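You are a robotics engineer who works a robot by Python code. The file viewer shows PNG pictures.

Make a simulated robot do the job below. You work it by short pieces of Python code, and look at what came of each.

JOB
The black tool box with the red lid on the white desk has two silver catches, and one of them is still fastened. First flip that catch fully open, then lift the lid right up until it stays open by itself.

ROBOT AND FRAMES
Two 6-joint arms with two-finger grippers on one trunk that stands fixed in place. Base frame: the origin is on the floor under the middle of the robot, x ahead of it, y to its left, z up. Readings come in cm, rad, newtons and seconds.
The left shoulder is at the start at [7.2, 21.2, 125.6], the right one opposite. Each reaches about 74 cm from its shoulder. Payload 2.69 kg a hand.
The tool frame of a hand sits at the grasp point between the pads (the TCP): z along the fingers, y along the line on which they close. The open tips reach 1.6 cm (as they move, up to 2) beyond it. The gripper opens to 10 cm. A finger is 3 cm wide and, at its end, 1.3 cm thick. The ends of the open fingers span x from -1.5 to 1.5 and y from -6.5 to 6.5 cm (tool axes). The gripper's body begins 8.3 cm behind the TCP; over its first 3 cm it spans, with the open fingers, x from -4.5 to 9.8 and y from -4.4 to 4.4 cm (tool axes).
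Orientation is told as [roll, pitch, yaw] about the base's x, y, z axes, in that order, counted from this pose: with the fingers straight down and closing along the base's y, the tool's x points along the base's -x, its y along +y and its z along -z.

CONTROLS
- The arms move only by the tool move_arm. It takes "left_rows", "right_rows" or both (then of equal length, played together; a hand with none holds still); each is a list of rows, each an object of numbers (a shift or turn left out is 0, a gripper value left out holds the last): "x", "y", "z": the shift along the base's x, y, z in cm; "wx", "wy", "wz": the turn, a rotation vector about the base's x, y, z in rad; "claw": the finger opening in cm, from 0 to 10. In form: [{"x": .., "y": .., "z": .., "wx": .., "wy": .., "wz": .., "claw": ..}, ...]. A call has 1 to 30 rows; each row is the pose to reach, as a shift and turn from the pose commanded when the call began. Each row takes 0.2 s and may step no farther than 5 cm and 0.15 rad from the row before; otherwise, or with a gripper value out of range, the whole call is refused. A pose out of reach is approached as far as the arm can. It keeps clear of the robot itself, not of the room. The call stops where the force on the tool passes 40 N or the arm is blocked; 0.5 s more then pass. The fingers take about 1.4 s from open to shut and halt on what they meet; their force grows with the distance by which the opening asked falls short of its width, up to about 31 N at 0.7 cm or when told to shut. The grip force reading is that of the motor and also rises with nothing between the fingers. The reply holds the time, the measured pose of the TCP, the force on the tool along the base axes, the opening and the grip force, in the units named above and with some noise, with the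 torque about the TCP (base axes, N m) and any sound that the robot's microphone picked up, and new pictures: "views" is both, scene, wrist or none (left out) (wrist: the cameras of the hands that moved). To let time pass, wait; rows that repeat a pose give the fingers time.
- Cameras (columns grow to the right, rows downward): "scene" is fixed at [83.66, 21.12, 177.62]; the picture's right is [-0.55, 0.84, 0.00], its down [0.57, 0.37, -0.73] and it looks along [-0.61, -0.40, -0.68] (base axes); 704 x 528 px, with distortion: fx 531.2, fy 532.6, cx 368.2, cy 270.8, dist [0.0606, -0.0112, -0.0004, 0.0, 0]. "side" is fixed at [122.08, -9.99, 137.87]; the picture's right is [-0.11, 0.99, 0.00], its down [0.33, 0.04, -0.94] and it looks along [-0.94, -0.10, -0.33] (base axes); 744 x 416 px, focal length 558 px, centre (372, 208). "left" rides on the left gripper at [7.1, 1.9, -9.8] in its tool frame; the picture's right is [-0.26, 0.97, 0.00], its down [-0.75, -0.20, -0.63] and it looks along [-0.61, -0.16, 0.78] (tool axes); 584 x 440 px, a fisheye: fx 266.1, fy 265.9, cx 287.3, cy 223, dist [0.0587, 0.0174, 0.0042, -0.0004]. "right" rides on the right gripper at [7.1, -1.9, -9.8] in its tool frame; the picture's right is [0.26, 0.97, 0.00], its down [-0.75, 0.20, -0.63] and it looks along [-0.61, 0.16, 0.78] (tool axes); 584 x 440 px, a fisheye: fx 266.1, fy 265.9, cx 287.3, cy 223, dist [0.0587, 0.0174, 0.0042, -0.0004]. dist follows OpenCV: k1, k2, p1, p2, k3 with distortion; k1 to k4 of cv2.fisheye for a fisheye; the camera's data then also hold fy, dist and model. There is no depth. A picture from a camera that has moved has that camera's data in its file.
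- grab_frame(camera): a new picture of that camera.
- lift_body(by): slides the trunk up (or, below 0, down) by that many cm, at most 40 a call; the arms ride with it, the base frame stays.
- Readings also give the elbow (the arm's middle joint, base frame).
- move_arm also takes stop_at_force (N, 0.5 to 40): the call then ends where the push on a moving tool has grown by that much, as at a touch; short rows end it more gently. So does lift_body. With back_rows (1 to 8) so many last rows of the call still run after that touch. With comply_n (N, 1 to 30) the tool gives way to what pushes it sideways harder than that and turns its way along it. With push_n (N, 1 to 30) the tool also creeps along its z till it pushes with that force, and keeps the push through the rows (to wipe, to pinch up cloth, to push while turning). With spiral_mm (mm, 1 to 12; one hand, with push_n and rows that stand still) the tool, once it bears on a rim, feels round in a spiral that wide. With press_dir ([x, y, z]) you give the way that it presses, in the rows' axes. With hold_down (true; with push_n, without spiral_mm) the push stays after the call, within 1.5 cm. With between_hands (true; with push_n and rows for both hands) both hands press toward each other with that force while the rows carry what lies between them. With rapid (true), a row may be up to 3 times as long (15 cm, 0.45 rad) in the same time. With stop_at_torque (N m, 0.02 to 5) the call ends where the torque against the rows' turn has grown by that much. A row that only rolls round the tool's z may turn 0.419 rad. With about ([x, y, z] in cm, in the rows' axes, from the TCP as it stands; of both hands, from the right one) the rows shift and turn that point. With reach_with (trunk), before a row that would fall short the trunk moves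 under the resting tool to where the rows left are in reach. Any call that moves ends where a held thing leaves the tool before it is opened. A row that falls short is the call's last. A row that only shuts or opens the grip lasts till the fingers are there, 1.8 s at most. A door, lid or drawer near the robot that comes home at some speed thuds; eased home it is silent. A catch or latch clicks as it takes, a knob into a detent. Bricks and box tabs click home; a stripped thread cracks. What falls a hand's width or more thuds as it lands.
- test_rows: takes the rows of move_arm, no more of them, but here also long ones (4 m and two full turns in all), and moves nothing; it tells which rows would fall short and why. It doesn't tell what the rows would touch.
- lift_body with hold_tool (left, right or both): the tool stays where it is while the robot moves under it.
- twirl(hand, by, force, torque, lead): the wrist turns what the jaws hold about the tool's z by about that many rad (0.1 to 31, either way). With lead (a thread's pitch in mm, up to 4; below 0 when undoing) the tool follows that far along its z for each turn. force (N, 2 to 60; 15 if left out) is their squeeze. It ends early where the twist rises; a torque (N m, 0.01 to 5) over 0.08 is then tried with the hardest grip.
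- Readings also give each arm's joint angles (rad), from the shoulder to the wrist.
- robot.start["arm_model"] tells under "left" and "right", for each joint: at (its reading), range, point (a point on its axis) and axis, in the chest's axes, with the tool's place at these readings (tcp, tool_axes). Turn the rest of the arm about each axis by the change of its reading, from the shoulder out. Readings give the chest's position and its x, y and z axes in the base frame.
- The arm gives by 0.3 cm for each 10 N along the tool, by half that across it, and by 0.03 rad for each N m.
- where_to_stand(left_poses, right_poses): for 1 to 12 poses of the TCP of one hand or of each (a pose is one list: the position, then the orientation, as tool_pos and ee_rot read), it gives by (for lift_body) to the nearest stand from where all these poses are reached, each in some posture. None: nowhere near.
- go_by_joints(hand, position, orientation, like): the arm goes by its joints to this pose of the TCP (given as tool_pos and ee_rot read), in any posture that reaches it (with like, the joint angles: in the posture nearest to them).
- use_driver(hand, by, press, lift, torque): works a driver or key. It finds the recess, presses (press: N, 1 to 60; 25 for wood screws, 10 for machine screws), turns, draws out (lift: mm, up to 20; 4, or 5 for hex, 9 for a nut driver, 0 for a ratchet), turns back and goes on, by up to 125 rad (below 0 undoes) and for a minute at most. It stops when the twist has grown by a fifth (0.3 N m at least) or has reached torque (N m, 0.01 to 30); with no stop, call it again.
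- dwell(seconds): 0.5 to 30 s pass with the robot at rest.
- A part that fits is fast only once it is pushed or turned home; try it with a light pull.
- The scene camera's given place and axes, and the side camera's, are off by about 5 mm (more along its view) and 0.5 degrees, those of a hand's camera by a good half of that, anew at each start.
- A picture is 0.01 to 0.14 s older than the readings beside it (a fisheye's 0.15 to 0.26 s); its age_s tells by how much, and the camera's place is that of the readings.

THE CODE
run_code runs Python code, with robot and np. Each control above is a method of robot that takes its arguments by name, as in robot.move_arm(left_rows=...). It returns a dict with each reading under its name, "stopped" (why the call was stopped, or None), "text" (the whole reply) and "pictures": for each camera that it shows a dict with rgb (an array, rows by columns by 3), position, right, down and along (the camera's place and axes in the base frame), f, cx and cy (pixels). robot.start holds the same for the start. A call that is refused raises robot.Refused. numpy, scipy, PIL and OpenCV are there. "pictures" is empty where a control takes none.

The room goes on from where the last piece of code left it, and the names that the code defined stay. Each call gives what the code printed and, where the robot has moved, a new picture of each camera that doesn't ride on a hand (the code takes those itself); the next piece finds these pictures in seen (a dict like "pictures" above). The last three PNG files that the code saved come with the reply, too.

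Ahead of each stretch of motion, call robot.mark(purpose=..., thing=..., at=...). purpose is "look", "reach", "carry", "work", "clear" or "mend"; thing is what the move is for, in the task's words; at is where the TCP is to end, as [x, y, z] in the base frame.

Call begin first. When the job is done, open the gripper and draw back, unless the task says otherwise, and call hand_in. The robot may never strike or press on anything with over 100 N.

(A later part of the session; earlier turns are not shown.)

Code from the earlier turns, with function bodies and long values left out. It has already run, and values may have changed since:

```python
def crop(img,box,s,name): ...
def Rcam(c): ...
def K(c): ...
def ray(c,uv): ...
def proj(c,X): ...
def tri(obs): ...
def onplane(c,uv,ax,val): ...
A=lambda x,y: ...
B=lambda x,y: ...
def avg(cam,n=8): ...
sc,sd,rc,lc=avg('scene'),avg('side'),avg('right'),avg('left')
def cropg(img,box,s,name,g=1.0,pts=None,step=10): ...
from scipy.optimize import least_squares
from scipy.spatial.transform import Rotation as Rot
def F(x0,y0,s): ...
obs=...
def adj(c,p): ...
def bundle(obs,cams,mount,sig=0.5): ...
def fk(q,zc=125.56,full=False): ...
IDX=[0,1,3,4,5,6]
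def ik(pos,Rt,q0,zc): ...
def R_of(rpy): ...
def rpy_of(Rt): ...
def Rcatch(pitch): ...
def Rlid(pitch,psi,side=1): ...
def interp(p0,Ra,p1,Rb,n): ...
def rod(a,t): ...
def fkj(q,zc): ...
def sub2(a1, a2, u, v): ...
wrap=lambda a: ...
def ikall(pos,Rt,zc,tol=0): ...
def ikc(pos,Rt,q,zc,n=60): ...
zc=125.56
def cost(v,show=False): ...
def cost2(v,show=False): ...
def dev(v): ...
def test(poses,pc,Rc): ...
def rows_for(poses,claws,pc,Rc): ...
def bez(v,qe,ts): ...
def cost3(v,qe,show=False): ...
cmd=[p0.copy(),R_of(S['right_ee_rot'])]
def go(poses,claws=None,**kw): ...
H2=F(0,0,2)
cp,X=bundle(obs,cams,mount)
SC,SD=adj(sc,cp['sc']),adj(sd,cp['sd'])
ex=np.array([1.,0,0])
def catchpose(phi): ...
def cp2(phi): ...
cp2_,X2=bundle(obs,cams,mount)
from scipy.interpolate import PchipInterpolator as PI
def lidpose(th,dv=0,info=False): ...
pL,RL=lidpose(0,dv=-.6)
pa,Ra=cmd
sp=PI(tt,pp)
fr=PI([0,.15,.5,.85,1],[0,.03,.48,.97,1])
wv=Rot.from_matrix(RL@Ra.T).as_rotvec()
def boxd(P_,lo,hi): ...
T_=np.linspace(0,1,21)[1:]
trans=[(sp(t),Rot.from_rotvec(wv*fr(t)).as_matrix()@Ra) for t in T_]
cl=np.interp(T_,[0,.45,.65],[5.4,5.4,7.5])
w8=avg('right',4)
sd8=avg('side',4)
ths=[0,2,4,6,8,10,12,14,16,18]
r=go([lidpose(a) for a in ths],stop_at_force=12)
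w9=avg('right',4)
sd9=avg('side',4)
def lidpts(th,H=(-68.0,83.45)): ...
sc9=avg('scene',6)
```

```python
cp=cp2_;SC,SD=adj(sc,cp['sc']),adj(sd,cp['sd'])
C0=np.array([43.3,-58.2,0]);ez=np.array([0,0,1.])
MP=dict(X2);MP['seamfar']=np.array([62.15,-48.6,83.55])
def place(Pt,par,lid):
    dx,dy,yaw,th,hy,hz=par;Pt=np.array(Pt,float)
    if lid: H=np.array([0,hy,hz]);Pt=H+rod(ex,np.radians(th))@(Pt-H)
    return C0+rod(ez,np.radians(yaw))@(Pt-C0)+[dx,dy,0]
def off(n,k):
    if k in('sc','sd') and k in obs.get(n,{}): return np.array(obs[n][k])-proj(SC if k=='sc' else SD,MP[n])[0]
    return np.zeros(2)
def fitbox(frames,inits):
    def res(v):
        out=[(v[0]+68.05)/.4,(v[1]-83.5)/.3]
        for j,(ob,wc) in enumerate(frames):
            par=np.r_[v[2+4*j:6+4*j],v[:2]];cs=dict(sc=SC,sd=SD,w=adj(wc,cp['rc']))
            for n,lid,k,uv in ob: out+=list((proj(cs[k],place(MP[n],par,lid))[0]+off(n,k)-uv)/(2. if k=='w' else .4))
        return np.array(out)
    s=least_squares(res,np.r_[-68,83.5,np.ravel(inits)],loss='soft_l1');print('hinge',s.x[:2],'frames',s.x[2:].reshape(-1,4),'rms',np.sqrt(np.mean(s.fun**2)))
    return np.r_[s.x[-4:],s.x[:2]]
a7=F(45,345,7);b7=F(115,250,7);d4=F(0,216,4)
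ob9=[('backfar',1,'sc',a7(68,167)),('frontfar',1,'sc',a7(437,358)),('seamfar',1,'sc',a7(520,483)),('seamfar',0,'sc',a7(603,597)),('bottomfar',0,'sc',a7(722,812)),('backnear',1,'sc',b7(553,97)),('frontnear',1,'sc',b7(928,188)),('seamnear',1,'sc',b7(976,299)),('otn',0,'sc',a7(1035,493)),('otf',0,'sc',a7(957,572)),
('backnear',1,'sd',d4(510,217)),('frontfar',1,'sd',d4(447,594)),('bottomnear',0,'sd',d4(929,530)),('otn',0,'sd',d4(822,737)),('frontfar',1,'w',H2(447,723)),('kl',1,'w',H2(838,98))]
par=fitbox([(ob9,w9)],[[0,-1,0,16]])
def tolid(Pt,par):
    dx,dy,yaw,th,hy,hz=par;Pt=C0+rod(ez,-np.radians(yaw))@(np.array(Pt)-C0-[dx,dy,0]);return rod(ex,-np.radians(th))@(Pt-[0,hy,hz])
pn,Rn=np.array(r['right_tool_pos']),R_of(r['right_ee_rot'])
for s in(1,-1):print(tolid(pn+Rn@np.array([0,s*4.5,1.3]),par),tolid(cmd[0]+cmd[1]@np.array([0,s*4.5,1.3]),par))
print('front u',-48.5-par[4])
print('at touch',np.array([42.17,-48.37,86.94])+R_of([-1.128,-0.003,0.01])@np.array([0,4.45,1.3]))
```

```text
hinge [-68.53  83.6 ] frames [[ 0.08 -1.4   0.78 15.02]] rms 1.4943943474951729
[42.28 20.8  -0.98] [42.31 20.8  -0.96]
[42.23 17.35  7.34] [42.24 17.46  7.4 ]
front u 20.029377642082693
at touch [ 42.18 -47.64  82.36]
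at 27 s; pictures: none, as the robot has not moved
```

```python
def lid2world(Pl,par,th):
    dx,dy,yaw,_,hy,hz=par;return C0+rod(ez,np.radians(yaw))@(np.array([0,hy,hz])+rod(ex,np.radians(th))@np.array(Pl,float)-C0)+[dx,dy,0]
fal=PI([15,45,70,85],[-22.2,-19,-14,-10]);fps=PI([15,45,70,85],[3.2,8,17,22])
def lp2(th,par,Cl=(42.3,20.88,-.97),w=7.5):
    al,psi=float(fal(th)),float(fps(th));Rt=rod(ez,np.radians(par[2])*min(1,(th-15)/15))@Rlid(th-al,psi,-1)
    c=np.array(Cl)+[0,1.1*(np.sin(np.radians(psi))-np.sin(np.radians(3.2))),0]
    return lid2world(c,par,th)-Rt@np.array([0,w/2+.75,1.3]),Rt
q=np.array(r['right_joint angles']);print(cmd[0])
for th in (15,20,30,40,45,50,60,70,75,80,85):
    p,Rt=lp2(th,par);q,e,m=ikc(p,Rt,q,zc);print(th,p,q[IDX],round(e,2),round(m,2),tolid(p+Rt@np.array([.85,-4.5,1.3]),np.r_[par[:3],th,par[4:]]))
test([lp2(a,par) for a in range(20,86,5)],*cmd)
```

```text
[ 42.18 -51.26  92.45]
15 [ 42.17 -51.21  92.44] [ 0.27  0.37  1.41 -0.56 -1.59 -0.07] 0.0 0.41 [41.38 17.45  7.34]
20 [ 42.17 -52.02  94.05] [ 0.28  0.44  1.5  -0.4  -1.67 -0.12] 0.0 0.33 [41.4  17.49  7.36]
30 [ 42.19 -54.03  97.06] [ 0.29  0.64  1.62 -0.05 -1.79 -0.12] 0.0 0.22 [41.45 17.63  7.41]
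40 [ 42.18 -56.51  99.71] [ 0.28  0.87  1.65  0.34 -1.79 -0.05] 0.0 0.21 [41.46 17.82  7.47]
45 [ 42.17 -57.91 100.88] [ 0.28  0.98  1.63  0.53 -1.75 -0.03] 0.0 0.26 [41.46 17.93  7.5 ]
50 [ 42.16 -59.41 101.93] [ 0.28  1.08  1.57  0.71 -1.68 -0.03] 0.0 0.33 [41.46 18.05  7.54]
60 [ 42.12 -62.64 103.66] [ 0.31  1.23  1.38  0.99 -1.54 -0.15] 0.01 0.47 [41.47 18.36  7.62]
70 [ 42.09 -66.15 104.84] [ 0.49  1.26  1.01  1.12 -1.51 -0.43] 0.0 0.5 [41.49 18.72  7.7 ]
75 [ 42.07 -67.98 105.21] [ 0.85  1.2   0.45  0.96 -1.48 -0.78] 0.01 0.42 [41.49 18.92  7.75]
80 [ 42.06 -69.84 105.42] [ 0.83  1.22  0.45  1.04 -1.52 -0.81] 2.87 0.42 [41.5  19.13  7.79]
85 [ 42.06 -71.72 105.48] [ 0.79  1.24  0.45  1.12 -1.54 -0.83] 5.31 0.42 [41.51 19.35  7.84]
right hand would fall short: row 13, 14 (row 13: the arm is stretched; short by 2.0 cm and 0.07 rad; no clear posture reaches the last pose from here; it does with the tool turned by [-0.332, -0.367, -0.175] rad about the base axes; with reach_with the robot looks for a place from which the rows are in reach)
at 27 s; pictures: scene, side
```

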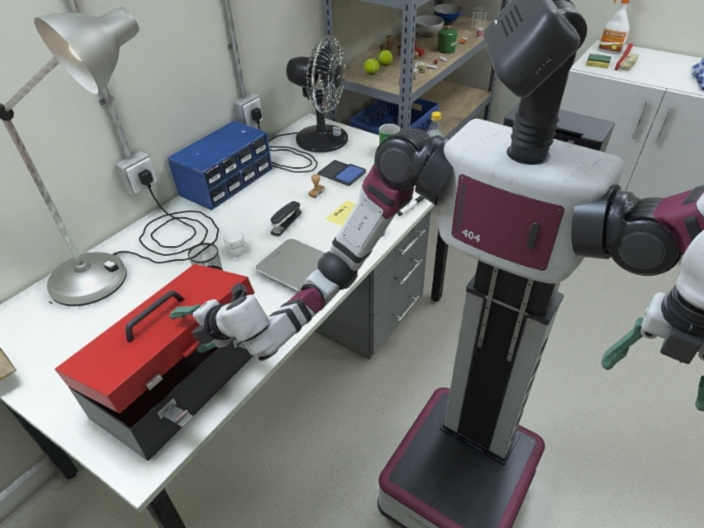

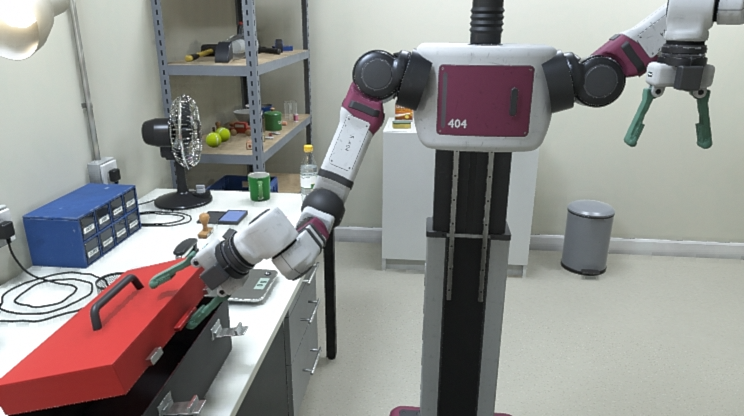

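```python
robot.mark(purpose='work',thing='the red lid',at=[float(x) for x in lp2(70,par)[0]])
r=go([lp2(a,par) for a in (16,18,21,24,27,30,33,36,39,41,42)])
w10=avg('right',4);sd10=avg('side',4);sc10=avg('scene',4)
def show(par,th,scx,sdx,wx,box1=(10,190,290,470),box2=(0,176,330,416)):
    p_=np.r_[par[:3],th,par[4:]]
    pts=[place(MP[n],p_,1) for n in('frontnear','frontfar','seamnear','seamfar','backnear','backfar')]+[place(MP[n],p_,0) for n in('bottomnear','bottomfar','seamnear','seamfar','otn','otf')]
    cropg(wx['rgb'],(0,0,584,440),2,'a.png',.8)
    cropg(scx['rgb'],box1,4,'b.png',.75,pts=proj(SC,pts));cropg(sdx['rgb'],box2,4,'c.png',.75,pts=proj(SD,pts))
show(par,42,sc10,sd10,w10)
```

```text
t: 29.6
left_tool_pos: [27.01, 28.78, 118.82]
left_ee_rot: [-0.001, -0.001, -0.001]
left_ft_force: [-0.4, 0.0, 0.2]
left_ft_torque: [0.0, -0.03, 0.0]
left_grip_width: 9.99
left_grasp_force: 0.0
left_joint angles: [0.112, 2.278, 0.0, 2.187, -0.908, 1.279, -2.634]
left_elbow: [8.84, 43.06, 144.6]
right_tool_pos: [42.0, -57.2, 99.92]
right_ee_rot: [-0.497, -0.121, 0.077]
right_ft_force: [0.2, 0.8, -0.3]
right_ft_torque: [0.0, 0.01, -0.04]
right_grip_width: 7.53
right_grasp_force: 0.5
right_joint angles: [0.267, 0.927, 0.0, 1.644, 0.442, -1.758, -0.031]
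right_elbow: [16.29, -43.66, 109.83]
right joints allow a turn about the tool's z of: [2.967, -2.967]
trunk travel left (down, up): [-81.4, 12.6]
chest position: [0.09, 0.08, 125.57]
chest axes: [[1.0, -0.0001, 0.0002], [0.0001, 1.0, -0.0003], [-0.0002, 0.0003, 1.0]]
at 30 s; pictures: scene, side, a.png, b.png, c.png
```

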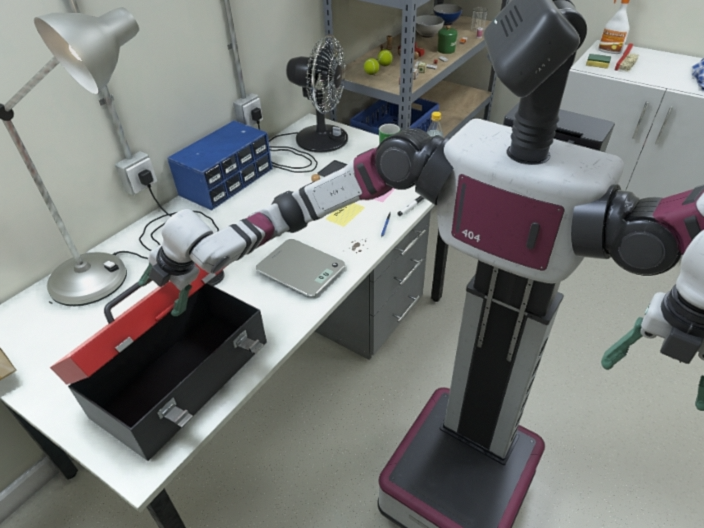

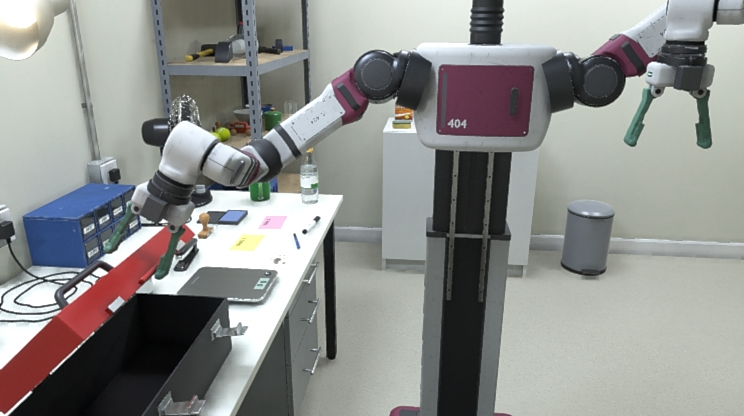

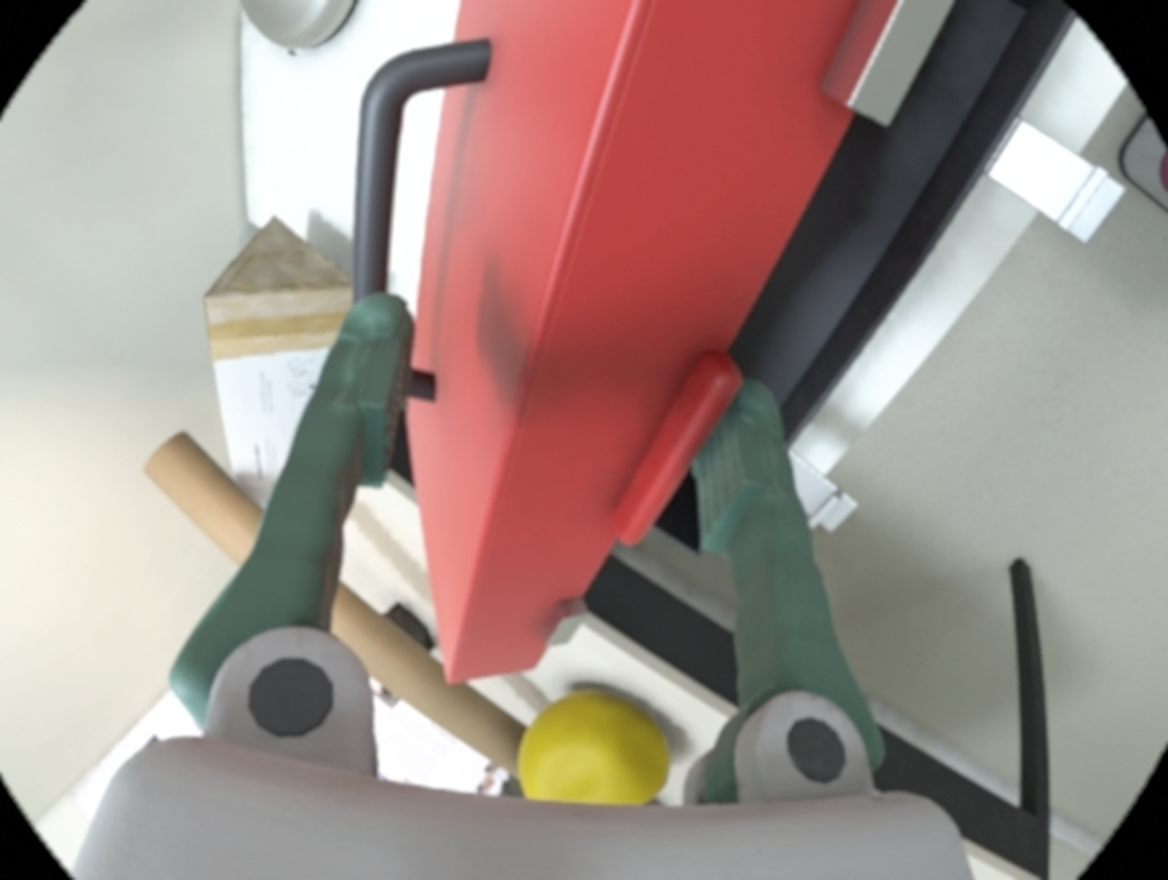

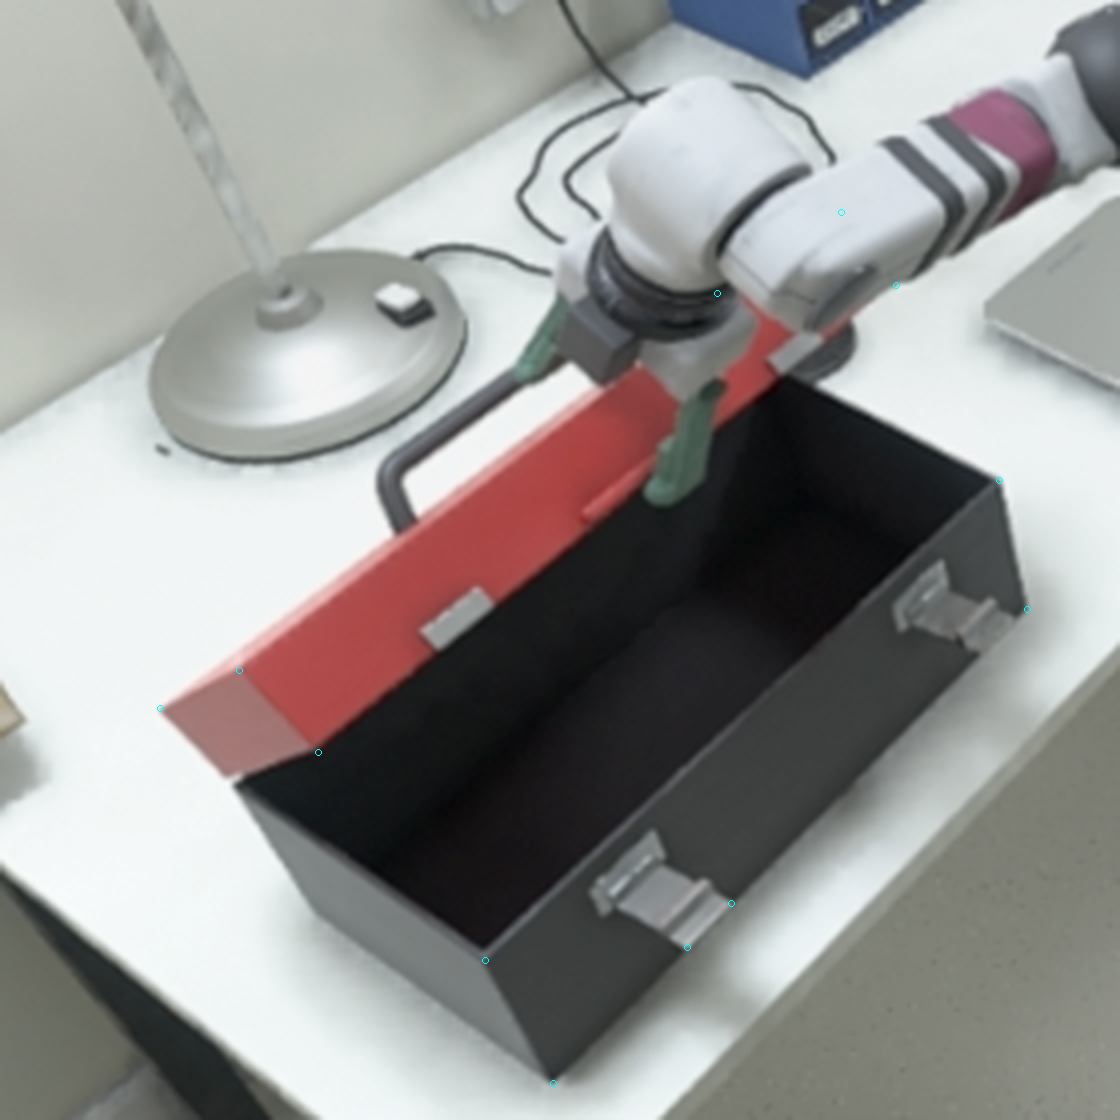

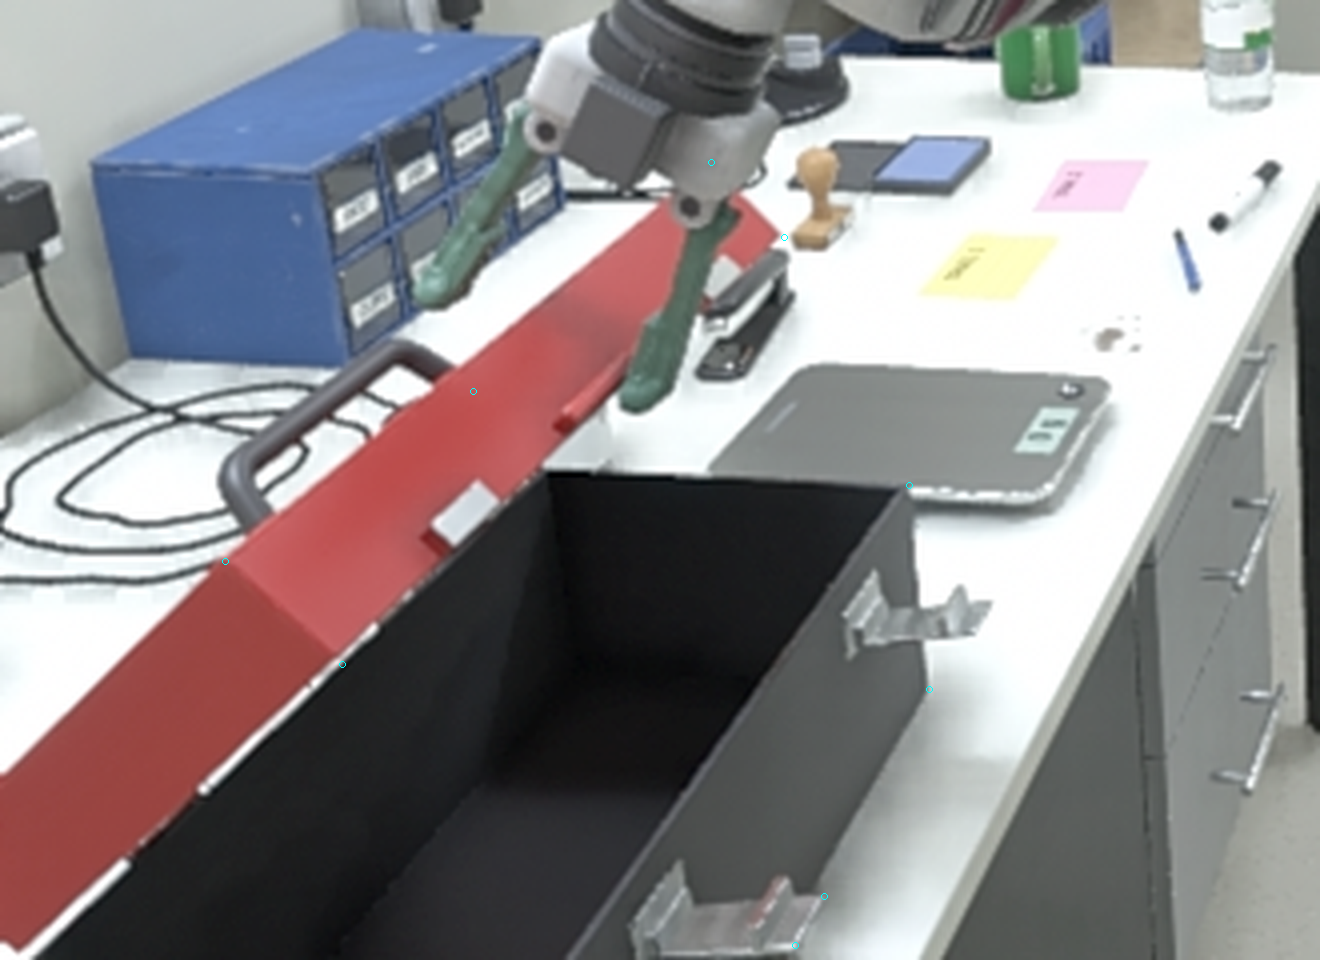

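```python
fal=PI([15,45,70,85],[-22.2,-19,-14.5,-10]);fps=PI([15,42,70,85],[3.2,7.3,21,26])
ths=[43,45,48,51,54,57,60,63,66,68,70,71];ws=np.interp(ths,[43,60],[7.5,6.8])
ps=[lp2(a,par,Cl=(42.3,20.92,-.97),w=w) for a,w in zip(ths,ws)]
t=test(ps,*cmd)
if 'every row' in t['text']:
    r=go(ps,list(ws))
    w11=avg('right',4);sd11=avg('side',4);sc11=avg('scene',4)
    show(par,71,sc11,sd11,w11,box1=(0,190,280,470))
```

```text
every row is in reach
t: 32.2
left_tool_pos: [27.11, 28.65, 118.91]
left_ee_rot: [-0.001, -0.001, -0.001]
left_ft_force: [0.0, 1.1, -0.1]
left_ft_torque: [-0.01, -0.03, 0.02]
left_grip_width: 9.99
left_grasp_force: 0.0
left_joint angles: [0.113, 2.278, 0.0, 2.187, -0.908, 1.279, -2.634]
left_elbow: [8.84, 43.06, 144.6]
right_tool_pos: [41.97, -66.33, 104.7]
right_ee_rot: [-0.076, -0.382, 0.045]
right_ft_force: [0.3, 0.1, -0.4]
right_ft_torque: [0.03, 0.03, 0.03]
right_grip_width: 6.75
right_grasp_force: 0.0
right_joint angles: [0.389, 1.312, 0.0, 1.04, 1.278, -1.396, -0.436]
right_elbow: [16.09, -48.37, 120.6]
right joints allow a turn about the tool's z of: [3.316, -2.443]
trunk travel left (down, up): [-81.4, 12.6]
chest position: [0.1, 0.0, 125.57]
chest axes: [[1.0, -0.0001, -0.0003], [0.0001, 1.0, 0.0002], [0.0003, -0.0002, 1.0]]
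at 32 s; pictures: scene, side, a.png, b.png, c.png
```

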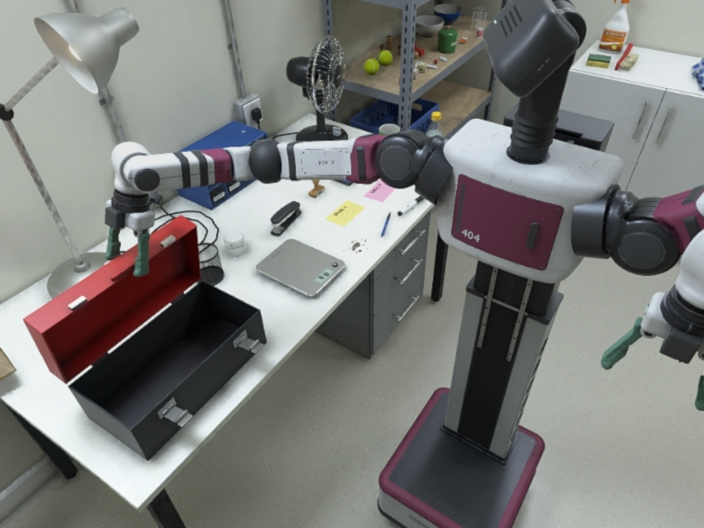

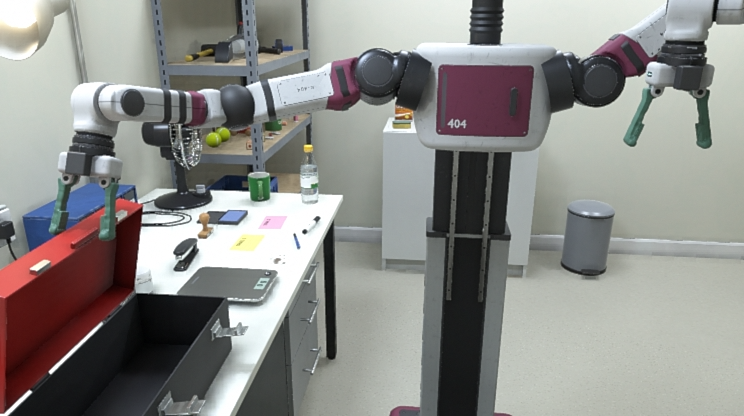

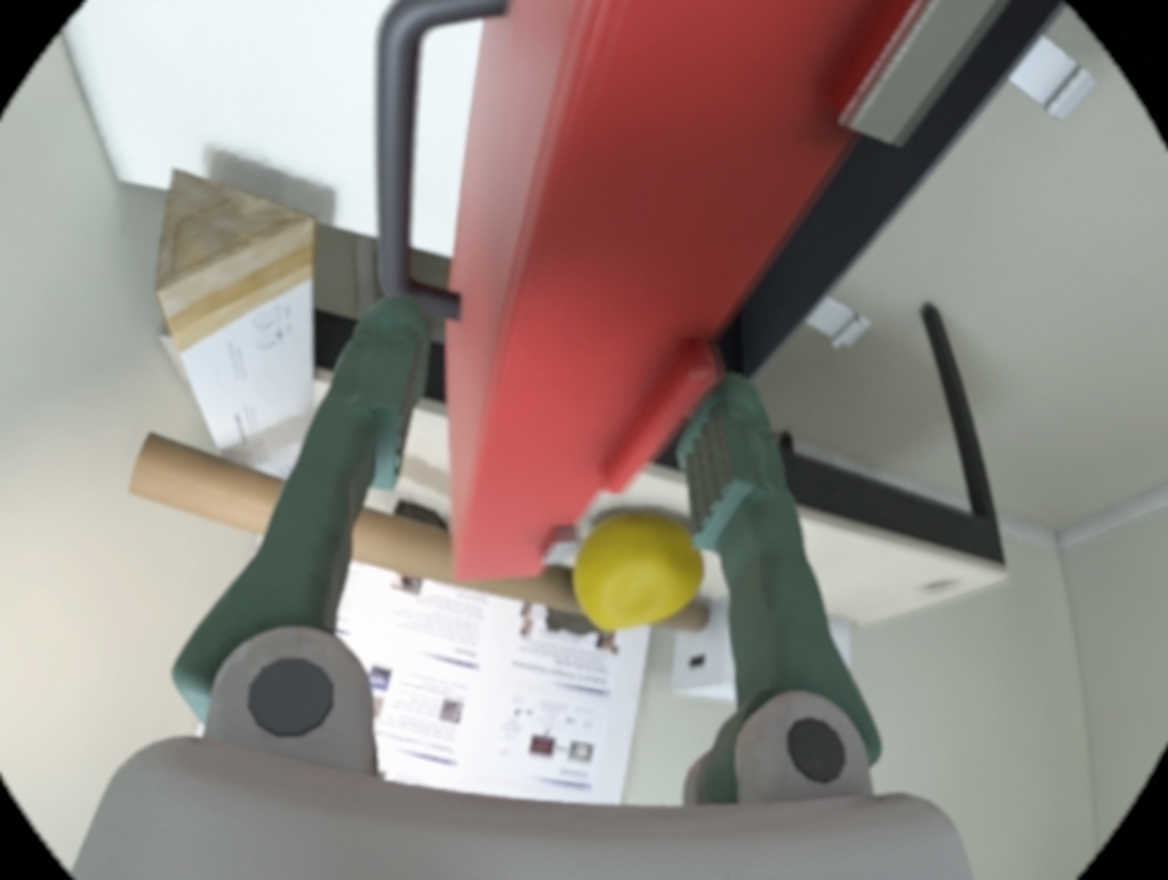

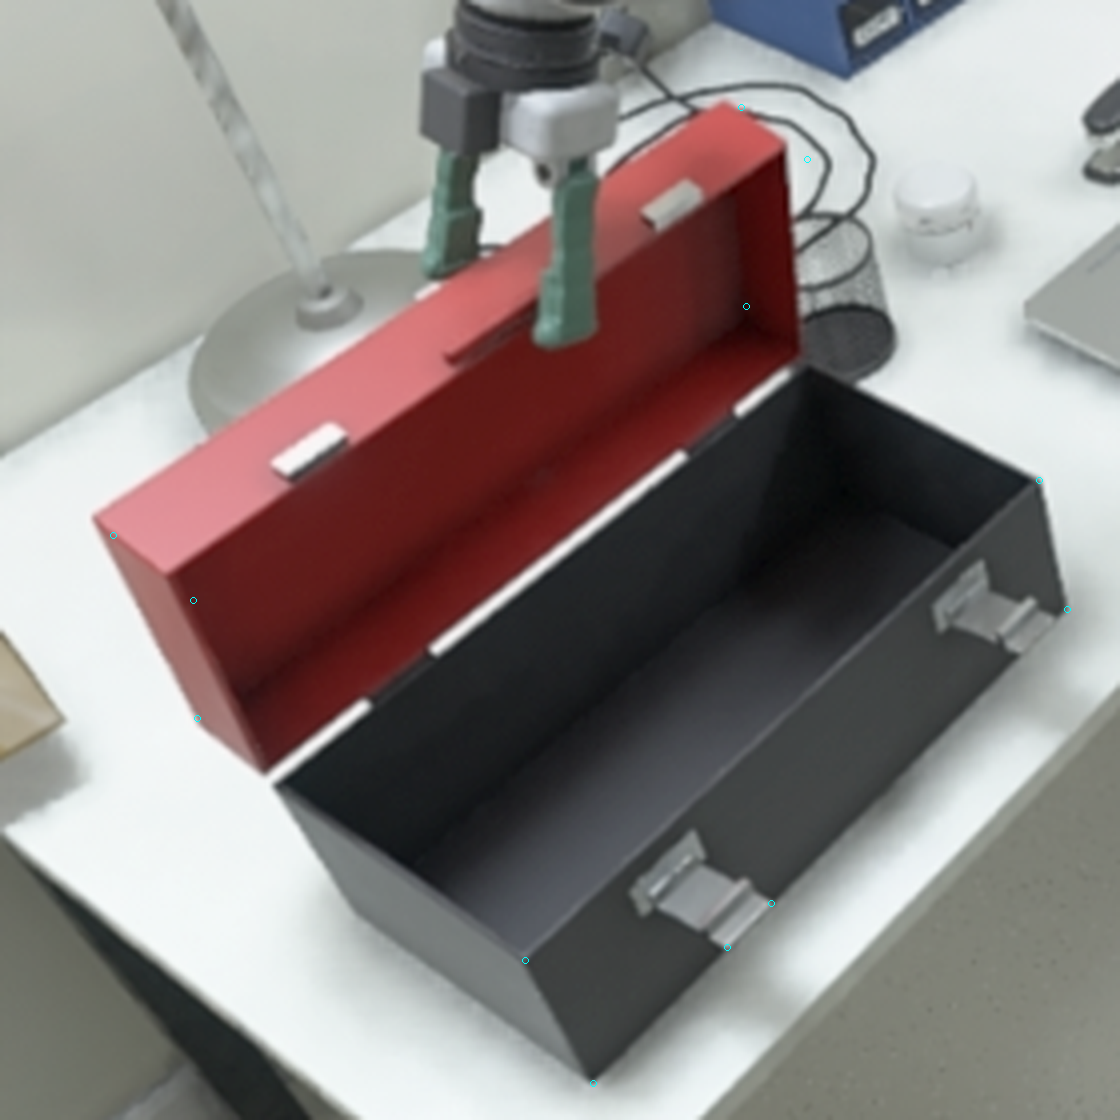

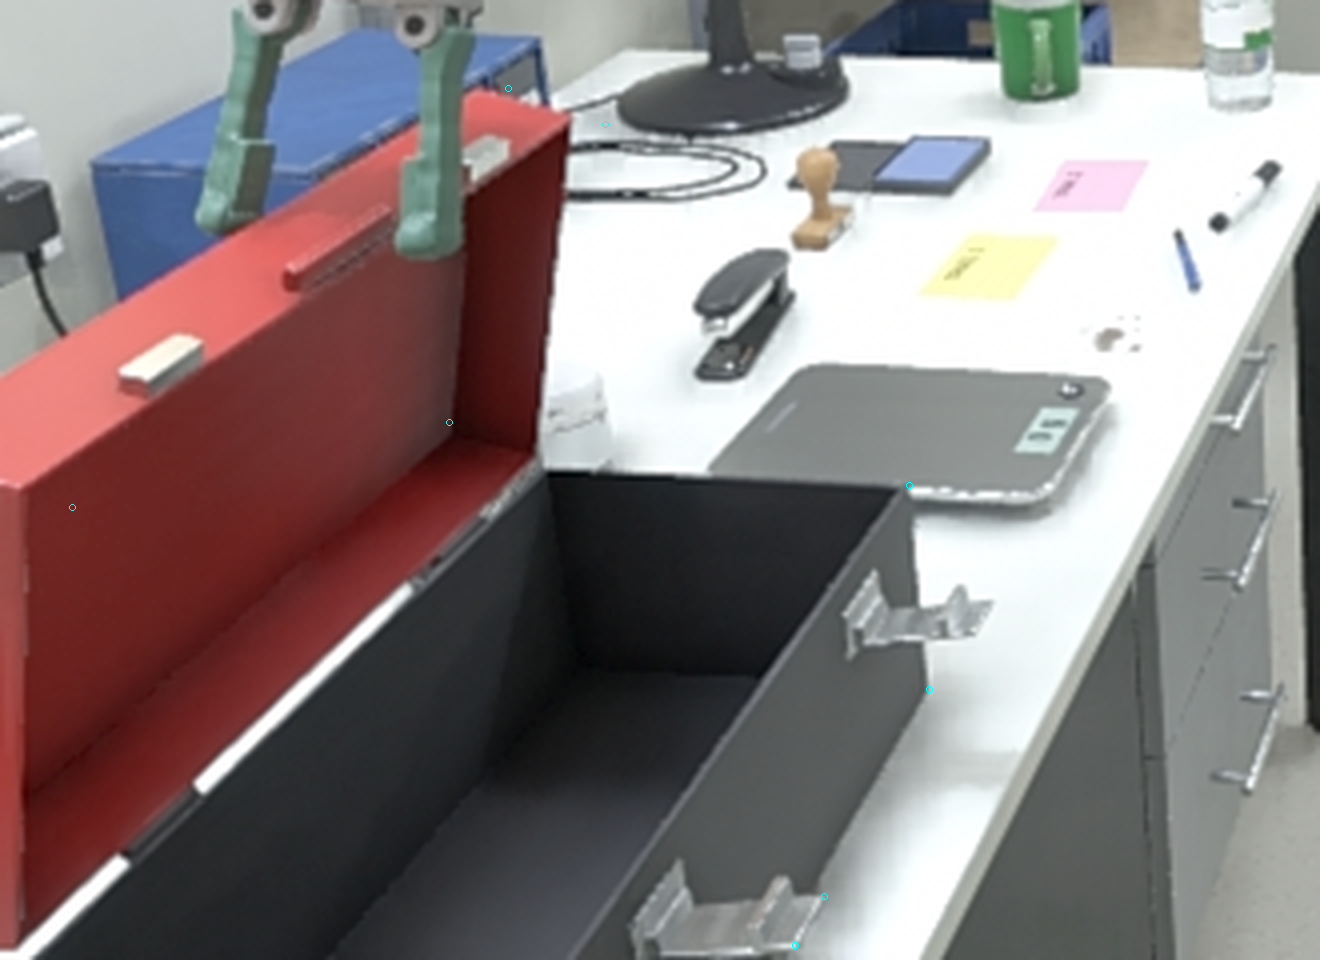

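```python
w11=avg('right',4);sd11=avg('side',4);sc11=avg('scene',4)
s4=F(0,190,4);e4=F(0,176,4);s4b=F(10,190,4)
ob10=[('backfar',1,'sc',s4b(160,709)),('frontfar',1,'sc',s4b(240,669)),('seamfar',1,'sc',s4b(316,750)),('bottomfar',0,'sc',s4b(553,1084)),('seamnear',0,'sc',s4b(999,479)),('frontfar',1,'sd',e4(224,558)),('seamnear',1,'sd',e4(783,238)),('bottomnear',0,'sd',e4(929,690))]
ob11=[('frontfar',1,'sc',s4(92,517)),('seamfar',1,'sc',s4(171,576)),('frontnear',1,'sc',s4(722,98)),('seamnear',1,'sc',s4(786,143)),('bottomfar',0,'sc',s4(593,1084)),('seamnear',0,'sc',s4(1039,479)),('seamnear',1,'sd',e4(572,115)),('frontnear',1,'sd',e4(472,89)),('bottomnear',0,'sd',e4(929,690))]
par=fitbox([(ob9,w9),(ob10,w10),(ob11,w11)],[[0,-1.4,.8,15],[0,-1.4,.8,42],[0,-1.4,.8,76]])
pn,Rn=np.array(r['right_tool_pos']),R_of(r['right_ee_rot'])
for s in(1,-1):
    for x in(-.85,.85):print(s,x,tolid(pn+Rn@np.array([x,s*4.1,1.3]),par))
print('E',-48.5-par[4],88.55-par[5])
show(par,par[3],sc11,sd11,w11,box1=(0,190,280,470))
cropg(sd11['rgb'],(20,150,150,280),8,'c.png',.75)
```

```text
hinge [-68.46  83.51] frames [[ 0.07 -1.4   0.77 15.01]
 [ 0.04 -1.41  0.89 42.25]
 [-0.05 -1.47  0.7  75.94]] rms 1.3376364883707255
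1 -0.85 [43.2  21.27 -2.55]
1 0.85 [41.62 20.64 -2.65]
-1 -0.85 [43.23 19.84  5.53]
-1 0.85 [41.66 19.22  5.42]
E 19.955281810318922 5.040186178279157
at 32 s; pictures: a.png, b.png, c.png
```

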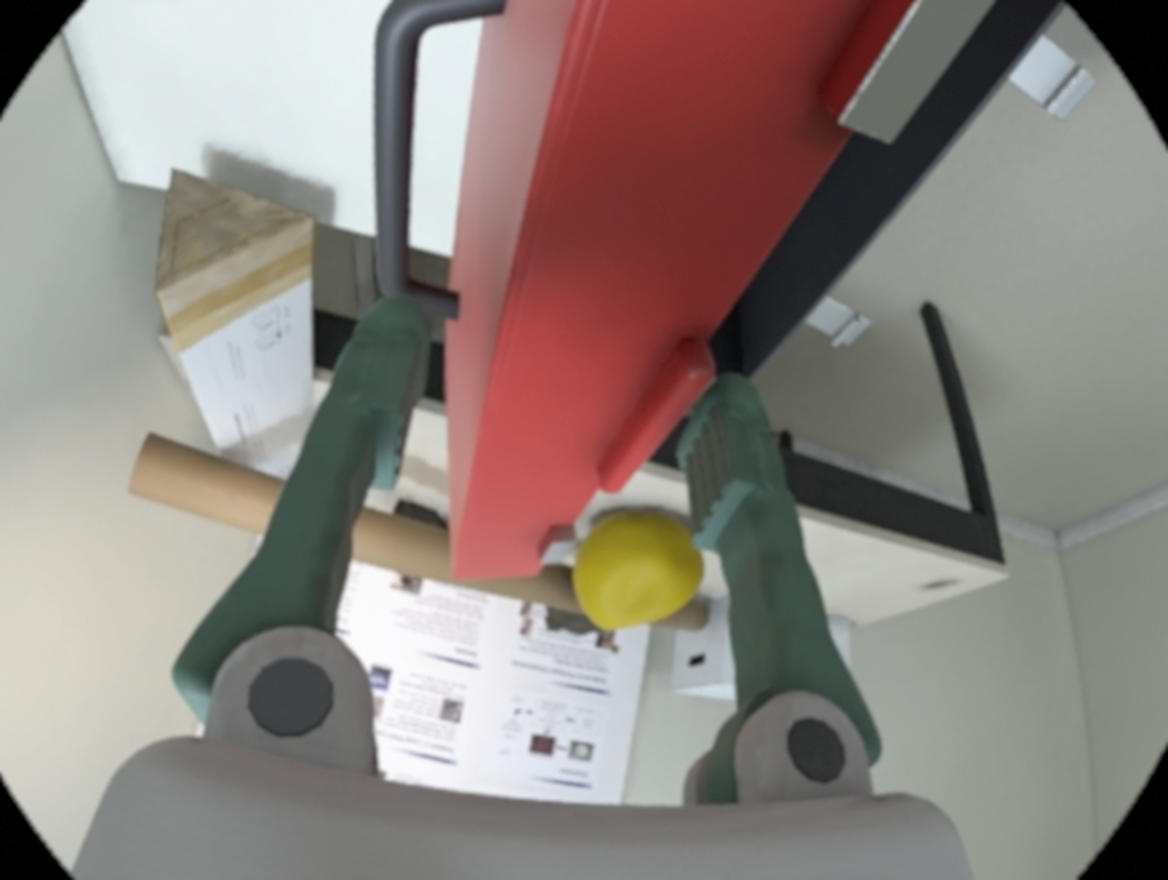

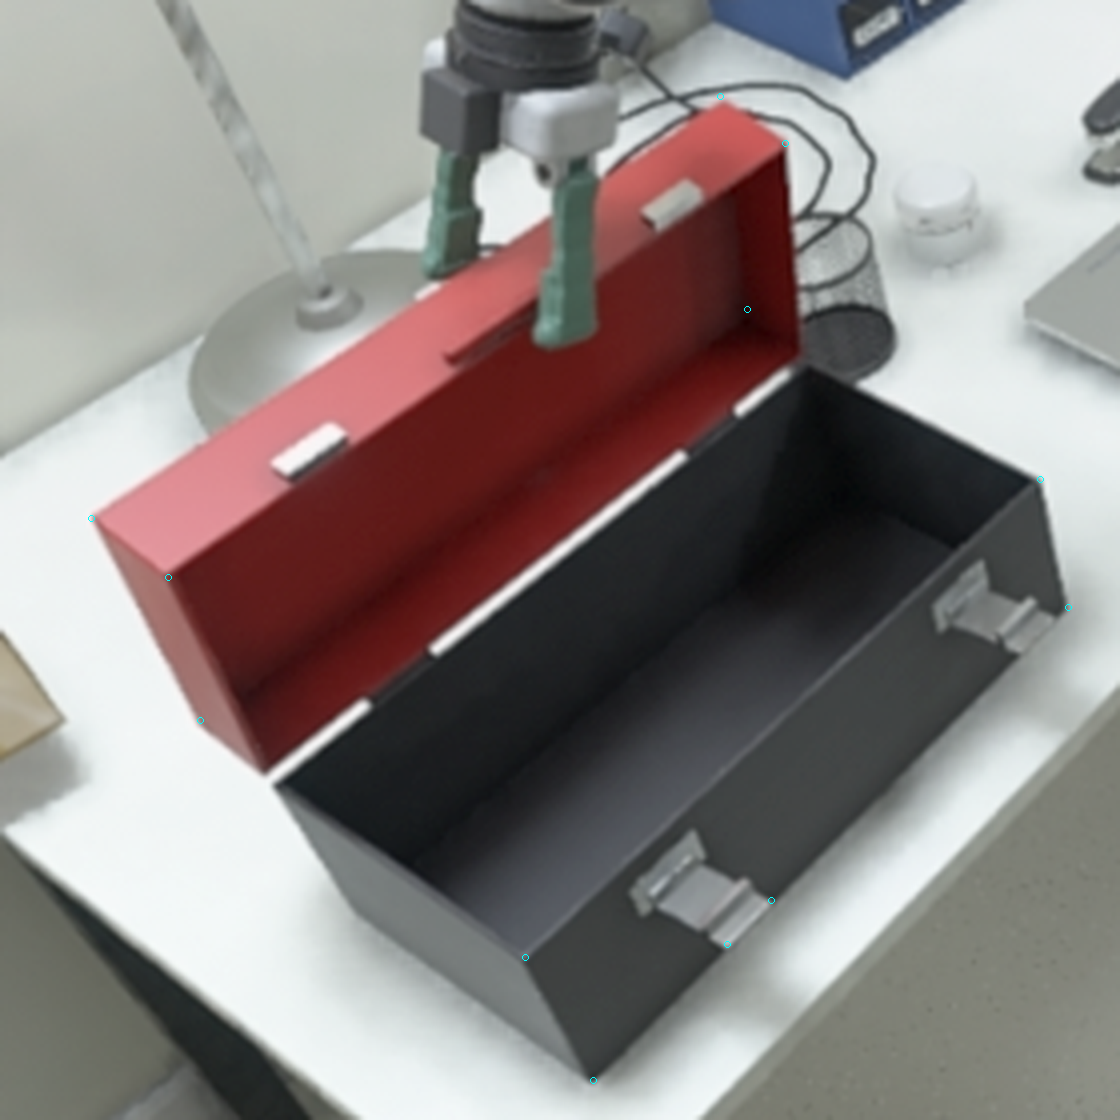

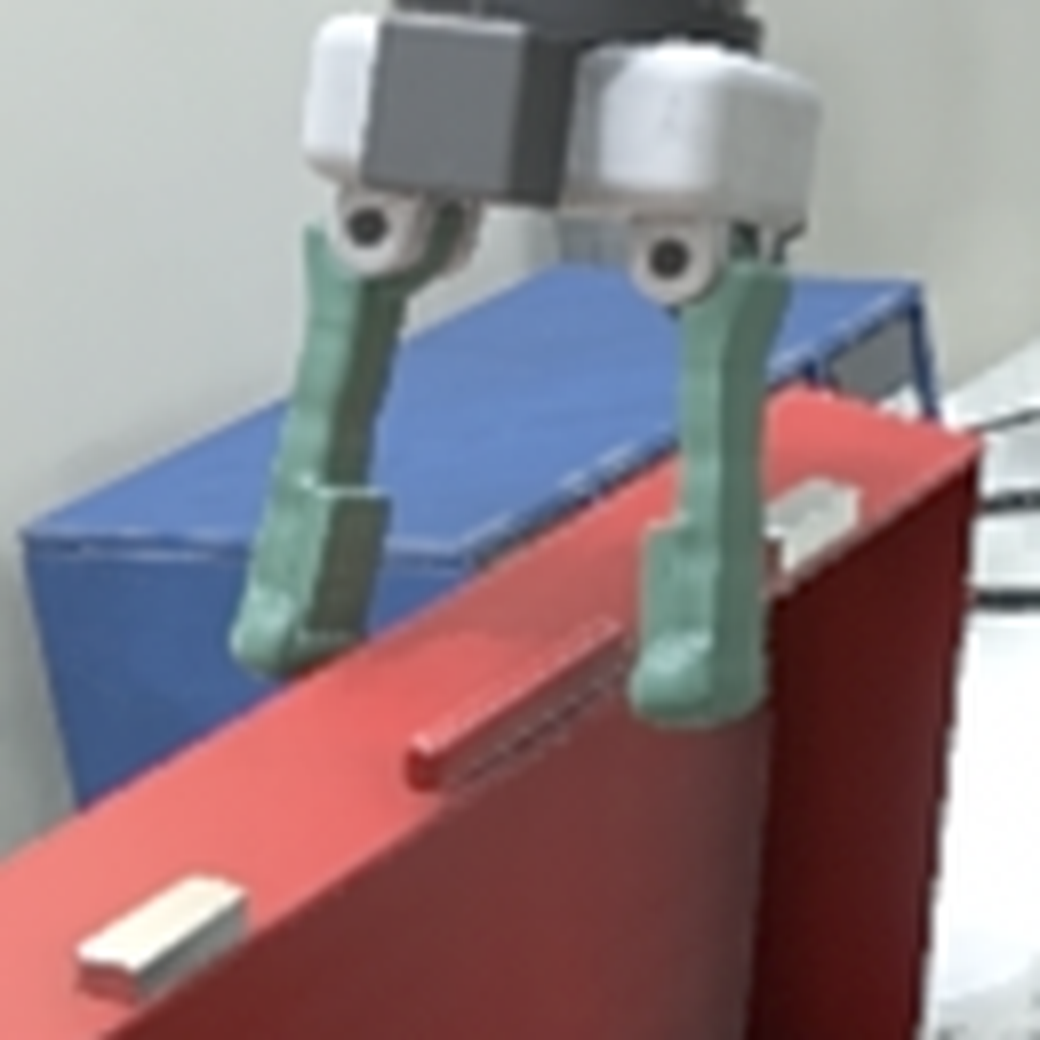

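```python
T3=[76,80,88,98,105,110,115]
gp=PI(T3,[85.3,81,73,63,55,47,40]);gs=PI(T3,[21.4,22,24,27,29,30,30]);gd=PI(T3,[.45,1.1,1.35,1.35,1.3,1.3,1.3]);gx=PI(T3,[42.4,42,41.2,40.4,40,39.7,39.5]);gw=PI(T3,[6.8,6.8,6.8,6.8,6.8,6.8,6.8])
def lp3(th,w=None):
    pit,psi,du,x=[float(f(th)) for f in(gp,gs,gd,gx)];w=w or float(gw(th))
    al=np.radians(th-pit);n=np.array([np.sin(al),np.cos(al)]);d=np.array([-np.cos(al),np.sin(al)])
    Cu=np.array([19.95,5.04])+du*d+.5*n;Cu[1]=max(Cu[1],5.48)
    Rt=rod(ez,np.radians(par[2]))@Rlid(pit,psi,-1)
    return lid2world([x,*Cu],par,th)-Rt@np.array([0,-(w/2+.72),1.3]),Rt
def clear(p,Rt,w,th):
    p_=np.r_[par[:3],th,par[4:]]
    low=[[x,2.9+(w/2+.72-2.9)*t,-6.8+8.1*t] for x in(-.8,.8) for t in np.linspace(0,1,12)]
    cam=[[x,y,z] for x in(5.3,8.8) for y in(-3.8,0) for z in(-8.3,-11)]+[[x,y,-8.3] for x in(-3,3) for y in (-4.4,0,4.4)]
    o=[]
    for pts,rad in((low,.7),(cam,0)):
        Q=np.array([tolid(p+Rt@np.array(a),p_) for a in pts])
        o.append(min(boxd(Q,np.array([24.3,0,0]),np.array([62,19.95,5.04])),boxd(Q,np.array([30.9,19,.3]),np.array([47,21.15,1.3])))-rad)
    return np.array(o)
q=np.array(r['right_joint angles']);print(cmd[0])
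for th in (76,78,80,84,88,92,96,100,105,108,110,115):
    p,Rt=lp3(th);q,e,m=ikc(p,Rt,q,zc);print(th,p,q[IDX],round(e,2),[clear(p,Rt,6.8,a) for a in(th,th-5,th-8)])
```

```text
[ 41.99 -66.15 104.94]
76 [ 41.96 -66.35 104.55] [ 0.39  1.3   1.05  1.25 -1.4  -0.42] 0.01 [array([1.94, 4.71]), array([0.23, 5.4 ]), array([-0.65,  5.29])]
78 [ 41.76 -67.1  104.  ] [ 0.37  1.3   1.05  1.23 -1.36 -0.43] 0.0 [array([1.87, 3.99]), array([0.11, 4.61]), array([-0.7 ,  4.63])]
80 [ 41.56 -67.85 103.57] [ 0.34  1.3   1.06  1.2  -1.32 -0.44] 0.0 [array([1.78, 3.44]), array([0.06, 3.97]), array([-0.7 ,  4.12])]
84 [ 41.15 -69.37 102.98] [ 0.3   1.29  1.06  1.17 -1.24 -0.46] 0.0 [array([1.65, 2.72]), array([-0.04,  3.07]), array([-0.7,  3.3])]
88 [ 40.76 -70.88 102.41] [ 0.26  1.29  1.06  1.13 -1.16 -0.48] 0.0 [array([1.3 , 2.28]), array([-0.13,  2.51]), array([-0.7 ,  2.48])]
92 [ 40.4  -72.37 101.82] [ 0.24  1.27  1.04  1.09 -1.07 -0.51] 0.0 [array([0.73, 1.9 ]), array([-0.62,  1.79]), array([-0.7 ,  1.65])]
96 [ 40.08 -73.85 101.13] [ 0.22  1.25  1.01  1.04 -0.98 -0.54] 0.0 [array([0.02, 1.  ]), array([-0.7,  0.9]), array([-0.7 ,  0.77])]
100 [ 39.81 -75.32 100.36] [ 0.21  1.22  0.96  0.99 -0.88 -0.58] 0.0 [array([-0.7 ,  0.11]), array([-0.7 ,  0.01]), array([-0.7,  0. ])]
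105 [ 39.53 -77.13  99.27] [ 0.22  1.18  0.87  0.91 -0.75 -0.64] 0.01 [array([-0.7,  0. ]), array([-0.7,  0. ]), array([-0.7,  0. ])]
108 [ 39.34 -78.25  98.48] [ 0.23  1.14  0.81  0.84 -0.64 -0.67] 0.0 [array([-0.7,  0. ]), array([-0.7,  0. ]), array([-0.7,  0. ])]
110 [ 39.23 -79.    97.94] [ 0.26  1.11  0.74  0.79 -0.57 -0.7 ] 0.0 [array([-0.7,  0. ]), array([-0.7,  0. ]), array([-0.7,  0. ])]
115 [ 39.06 -80.78  96.58] [ 0.49  1.04  0.33  0.86 -0.34 -1.07] 0.07 [array([-0.7,  0. ]), array([-0.7,  0. ]), array([-0.7,  0. ])]
at 32 s; pictures: none, as the robot has not moved
```

```python
def lp4(th,pit,psi,x,w,du=1.0):
    al=np.radians(th-pit);n=np.array([np.sin(al),np.cos(al)]);d=np.array([-np.cos(al),np.sin(al)])
    Cu=np.array([19.95,5.04])+du*d+.5*n;Cu[1]=max(Cu[1],5.48)
    Rt=rod(ez,np.radians(par[2]))@Rlid(pit,psi,-1)
    return lid2world([x,*Cu],par,th)-Rt@np.array([0,-(w/2+.72),-6.75+np.sqrt(8.15**2-(w/2+.72-2.9)**2)]),Rt
qg=np.array([.3,1.25,0,1,1.1,-1,-.5])
for th in (100,105,110):
  for x in (41,38,35):
    for psi in (15,22,29):
        for pit in range(80,45,-2):
            p,Rt=lp4(th,pit,psi,x,9);q,e,m=ikc(p,Rt,qg,zc,25)
            if e<.05 and q[3]>.5: print(th,x,psi,'pitch',pit,[clear(p,Rt,9,a) for a in(th,th-5)]);break
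```

```text
100 41 15 pitch 66 [array([1.7, 2.7]), array([0.54, 1.41])]
100 41 22 pitch 70 [array([2.11, 1.9 ]), array([0.91, 1.46])]
100 41 29 pitch 74 [array([2.49, 0.74]), array([1.25, 0.52])]
100 38 15 pitch 72 [array([2.36, 3.41]), array([1.13, 2.67])]
100 38 22 pitch 76 [array([2.72, 2.34]), array([1.44, 2.09])]
100 38 29 pitch 80 [array([3.05, 1.2 ]), array([1.47, 1.09])]
100 35 15 pitch 78 [array([2.94, 3.88]), array([1.63, 3.63])]
100 35 22 pitch 80 [array([3.08, 2.83]), array([1.59, 2.68])]
100 35 29 pitch 80 [array([3.05, 1.95]), array([1.47, 1.88])]
105 41 15 pitch 58 [array([-0.01,  2.22]), array([-0.7 ,  0.86])]
105 41 22 pitch 64 [array([0.76, 1.41]), array([-0.31,  0.26])]
105 41 29 pitch 66 [array([0.98, 0.47]), array([-0.11,  0.  ])]
105 38 15 pitch 66 [array([1.08, 2.72]), array([-0.02,  1.67])]
105 38 22 pitch 70 [array([1.53, 1.61]), array([0.39, 0.92])]
105 38 29 pitch 72 [array([1.73, 0.51]), array([0.57, 0.  ])]
105 35 15 pitch 72 [array([1.81, 3.07]), array([0.64, 2.37])]
105 35 22 pitch 74 [array([2.  , 2.07]), array([0.81, 1.67])]
105 35 29 pitch 76 [array([2.18, 1.64]), array([0.97, 1.55])]
110 41 22 pitch 52 [array([-0.7 ,  1.18]), array([-0.7,  0. ])]
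110 41 29 pitch 56 [array([-0.7,  0.1]), array([-0.7,  0. ])]
110 38 15 pitch 58 [array([-0.7 ,  2.41]), array([-0.7 ,  0.68])]
110 38 22 pitch 62 [array([-0.22,  1.38]), array([-0.7,  0. ])]
110 38 29 pitch 64 [array([0.02, 0.34]), array([-0.7,  0. ])]
110 35 15 pitch 66 [array([0.41, 2.53]), array([-0.64,  1.15])]
110 35 22 pitch 68 [array([0.63, 1.71]), array([-0.44,  0.98])]
110 35 29 pitch 70 [array([0.85, 1.6 ]), array([-0.23,  0.56])]
at 32 s; pictures: none, as the robot has not moved
```

```python
T3=[76,80,88,99,105,110,114]
gp=PI(T3,[85.3,83,79,74,70,66,62]);gs=PI(T3,[21.4,21,20,20,20,20,21]);gd=PI(T3,[.45,1.05,1.2,1.15,1.1,1.0,1.0]);gx=PI(T3,[42.4,41.5,39.8,37.6,36.2,34.5,33]);gw=PI(T3,[6.8,7.3,8.4,9.4,9.4,9.4,9.4])
def lp5(th): return lp4(th,float(gp(th)),float(gs(th)),float(gx(th)),float(gw(th)),float(gd(th)))
ths=[76.7,78,80,82,84,86,88,90,92,93.5,95,96.5,98,99]
ps=[lp5(a) for a in ths];print([clear(*ps[-1],9.4,a) for a in(99,95,90)])
t=test(ps+[lp5(a) for a in(102,105,108,110)],*cmd)
t=test(ps,*cmd)
if 'every row' in t['text']:
    robot.mark(purpose='work',thing='the red lid',at=[float(x) for x in ps[-1][0]])
    r=go(ps,[float(gw(a)) for a in ths])
    w12=avg('right',4);sd12=avg('side',4);sc12=avg('scene',4)
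    show(par,99,sc12,sd12,w12,box1=(0,170,280,470),box2=(0,130,260,416))
```

```text
[array([2.91, 2.48]), array([1.92, 2.11]), array([0.46, 2.01])]
every row is in reach
every row is in reach
t: 35.7
left_tool_pos: [27.13, 28.64, 118.91]
left_ee_rot: [-0.001, -0.001, -0.001]
left_ft_force: [0.5, 0.2, -0.2]
left_ft_torque: [-0.01, -0.01, 0.01]
left_grip_width: 9.99
left_grasp_force: 0.1
left_joint angles: [0.112, 2.279, 0.0, 2.187, -0.908, 1.279, -2.634]
left_elbow: [8.84, 43.06, 144.6]
right_tool_pos: [37.32, -73.58, 100.68]
right_ee_rot: [-0.29, -0.342, 0.116]
right_ft_force: [2.9, -1.5, 2.7]
right_ft_torque: [-0.05, 0.03, 0.09]
right_grip_width: 9.44
right_grasp_force: 1.0
right_joint angles: [0.356, 1.272, 0.0, 0.798, 1.145, -1.182, -0.696]
right_elbow: [16.02, -48.17, 119.25]
right joints allow a turn about the tool's z of: [3.665, -2.269]
trunk travel left (down, up): [-81.4, 12.6]
chest position: [0.11, -0.01, 125.57]
chest axes: [[1.0, -0.0001, -0.0005], [0.0001, 1.0, 0.0003], [0.0005, -0.0003, 1.0]]
at 36 s; pictures: scene, side, a.png, b.png, c.png
```

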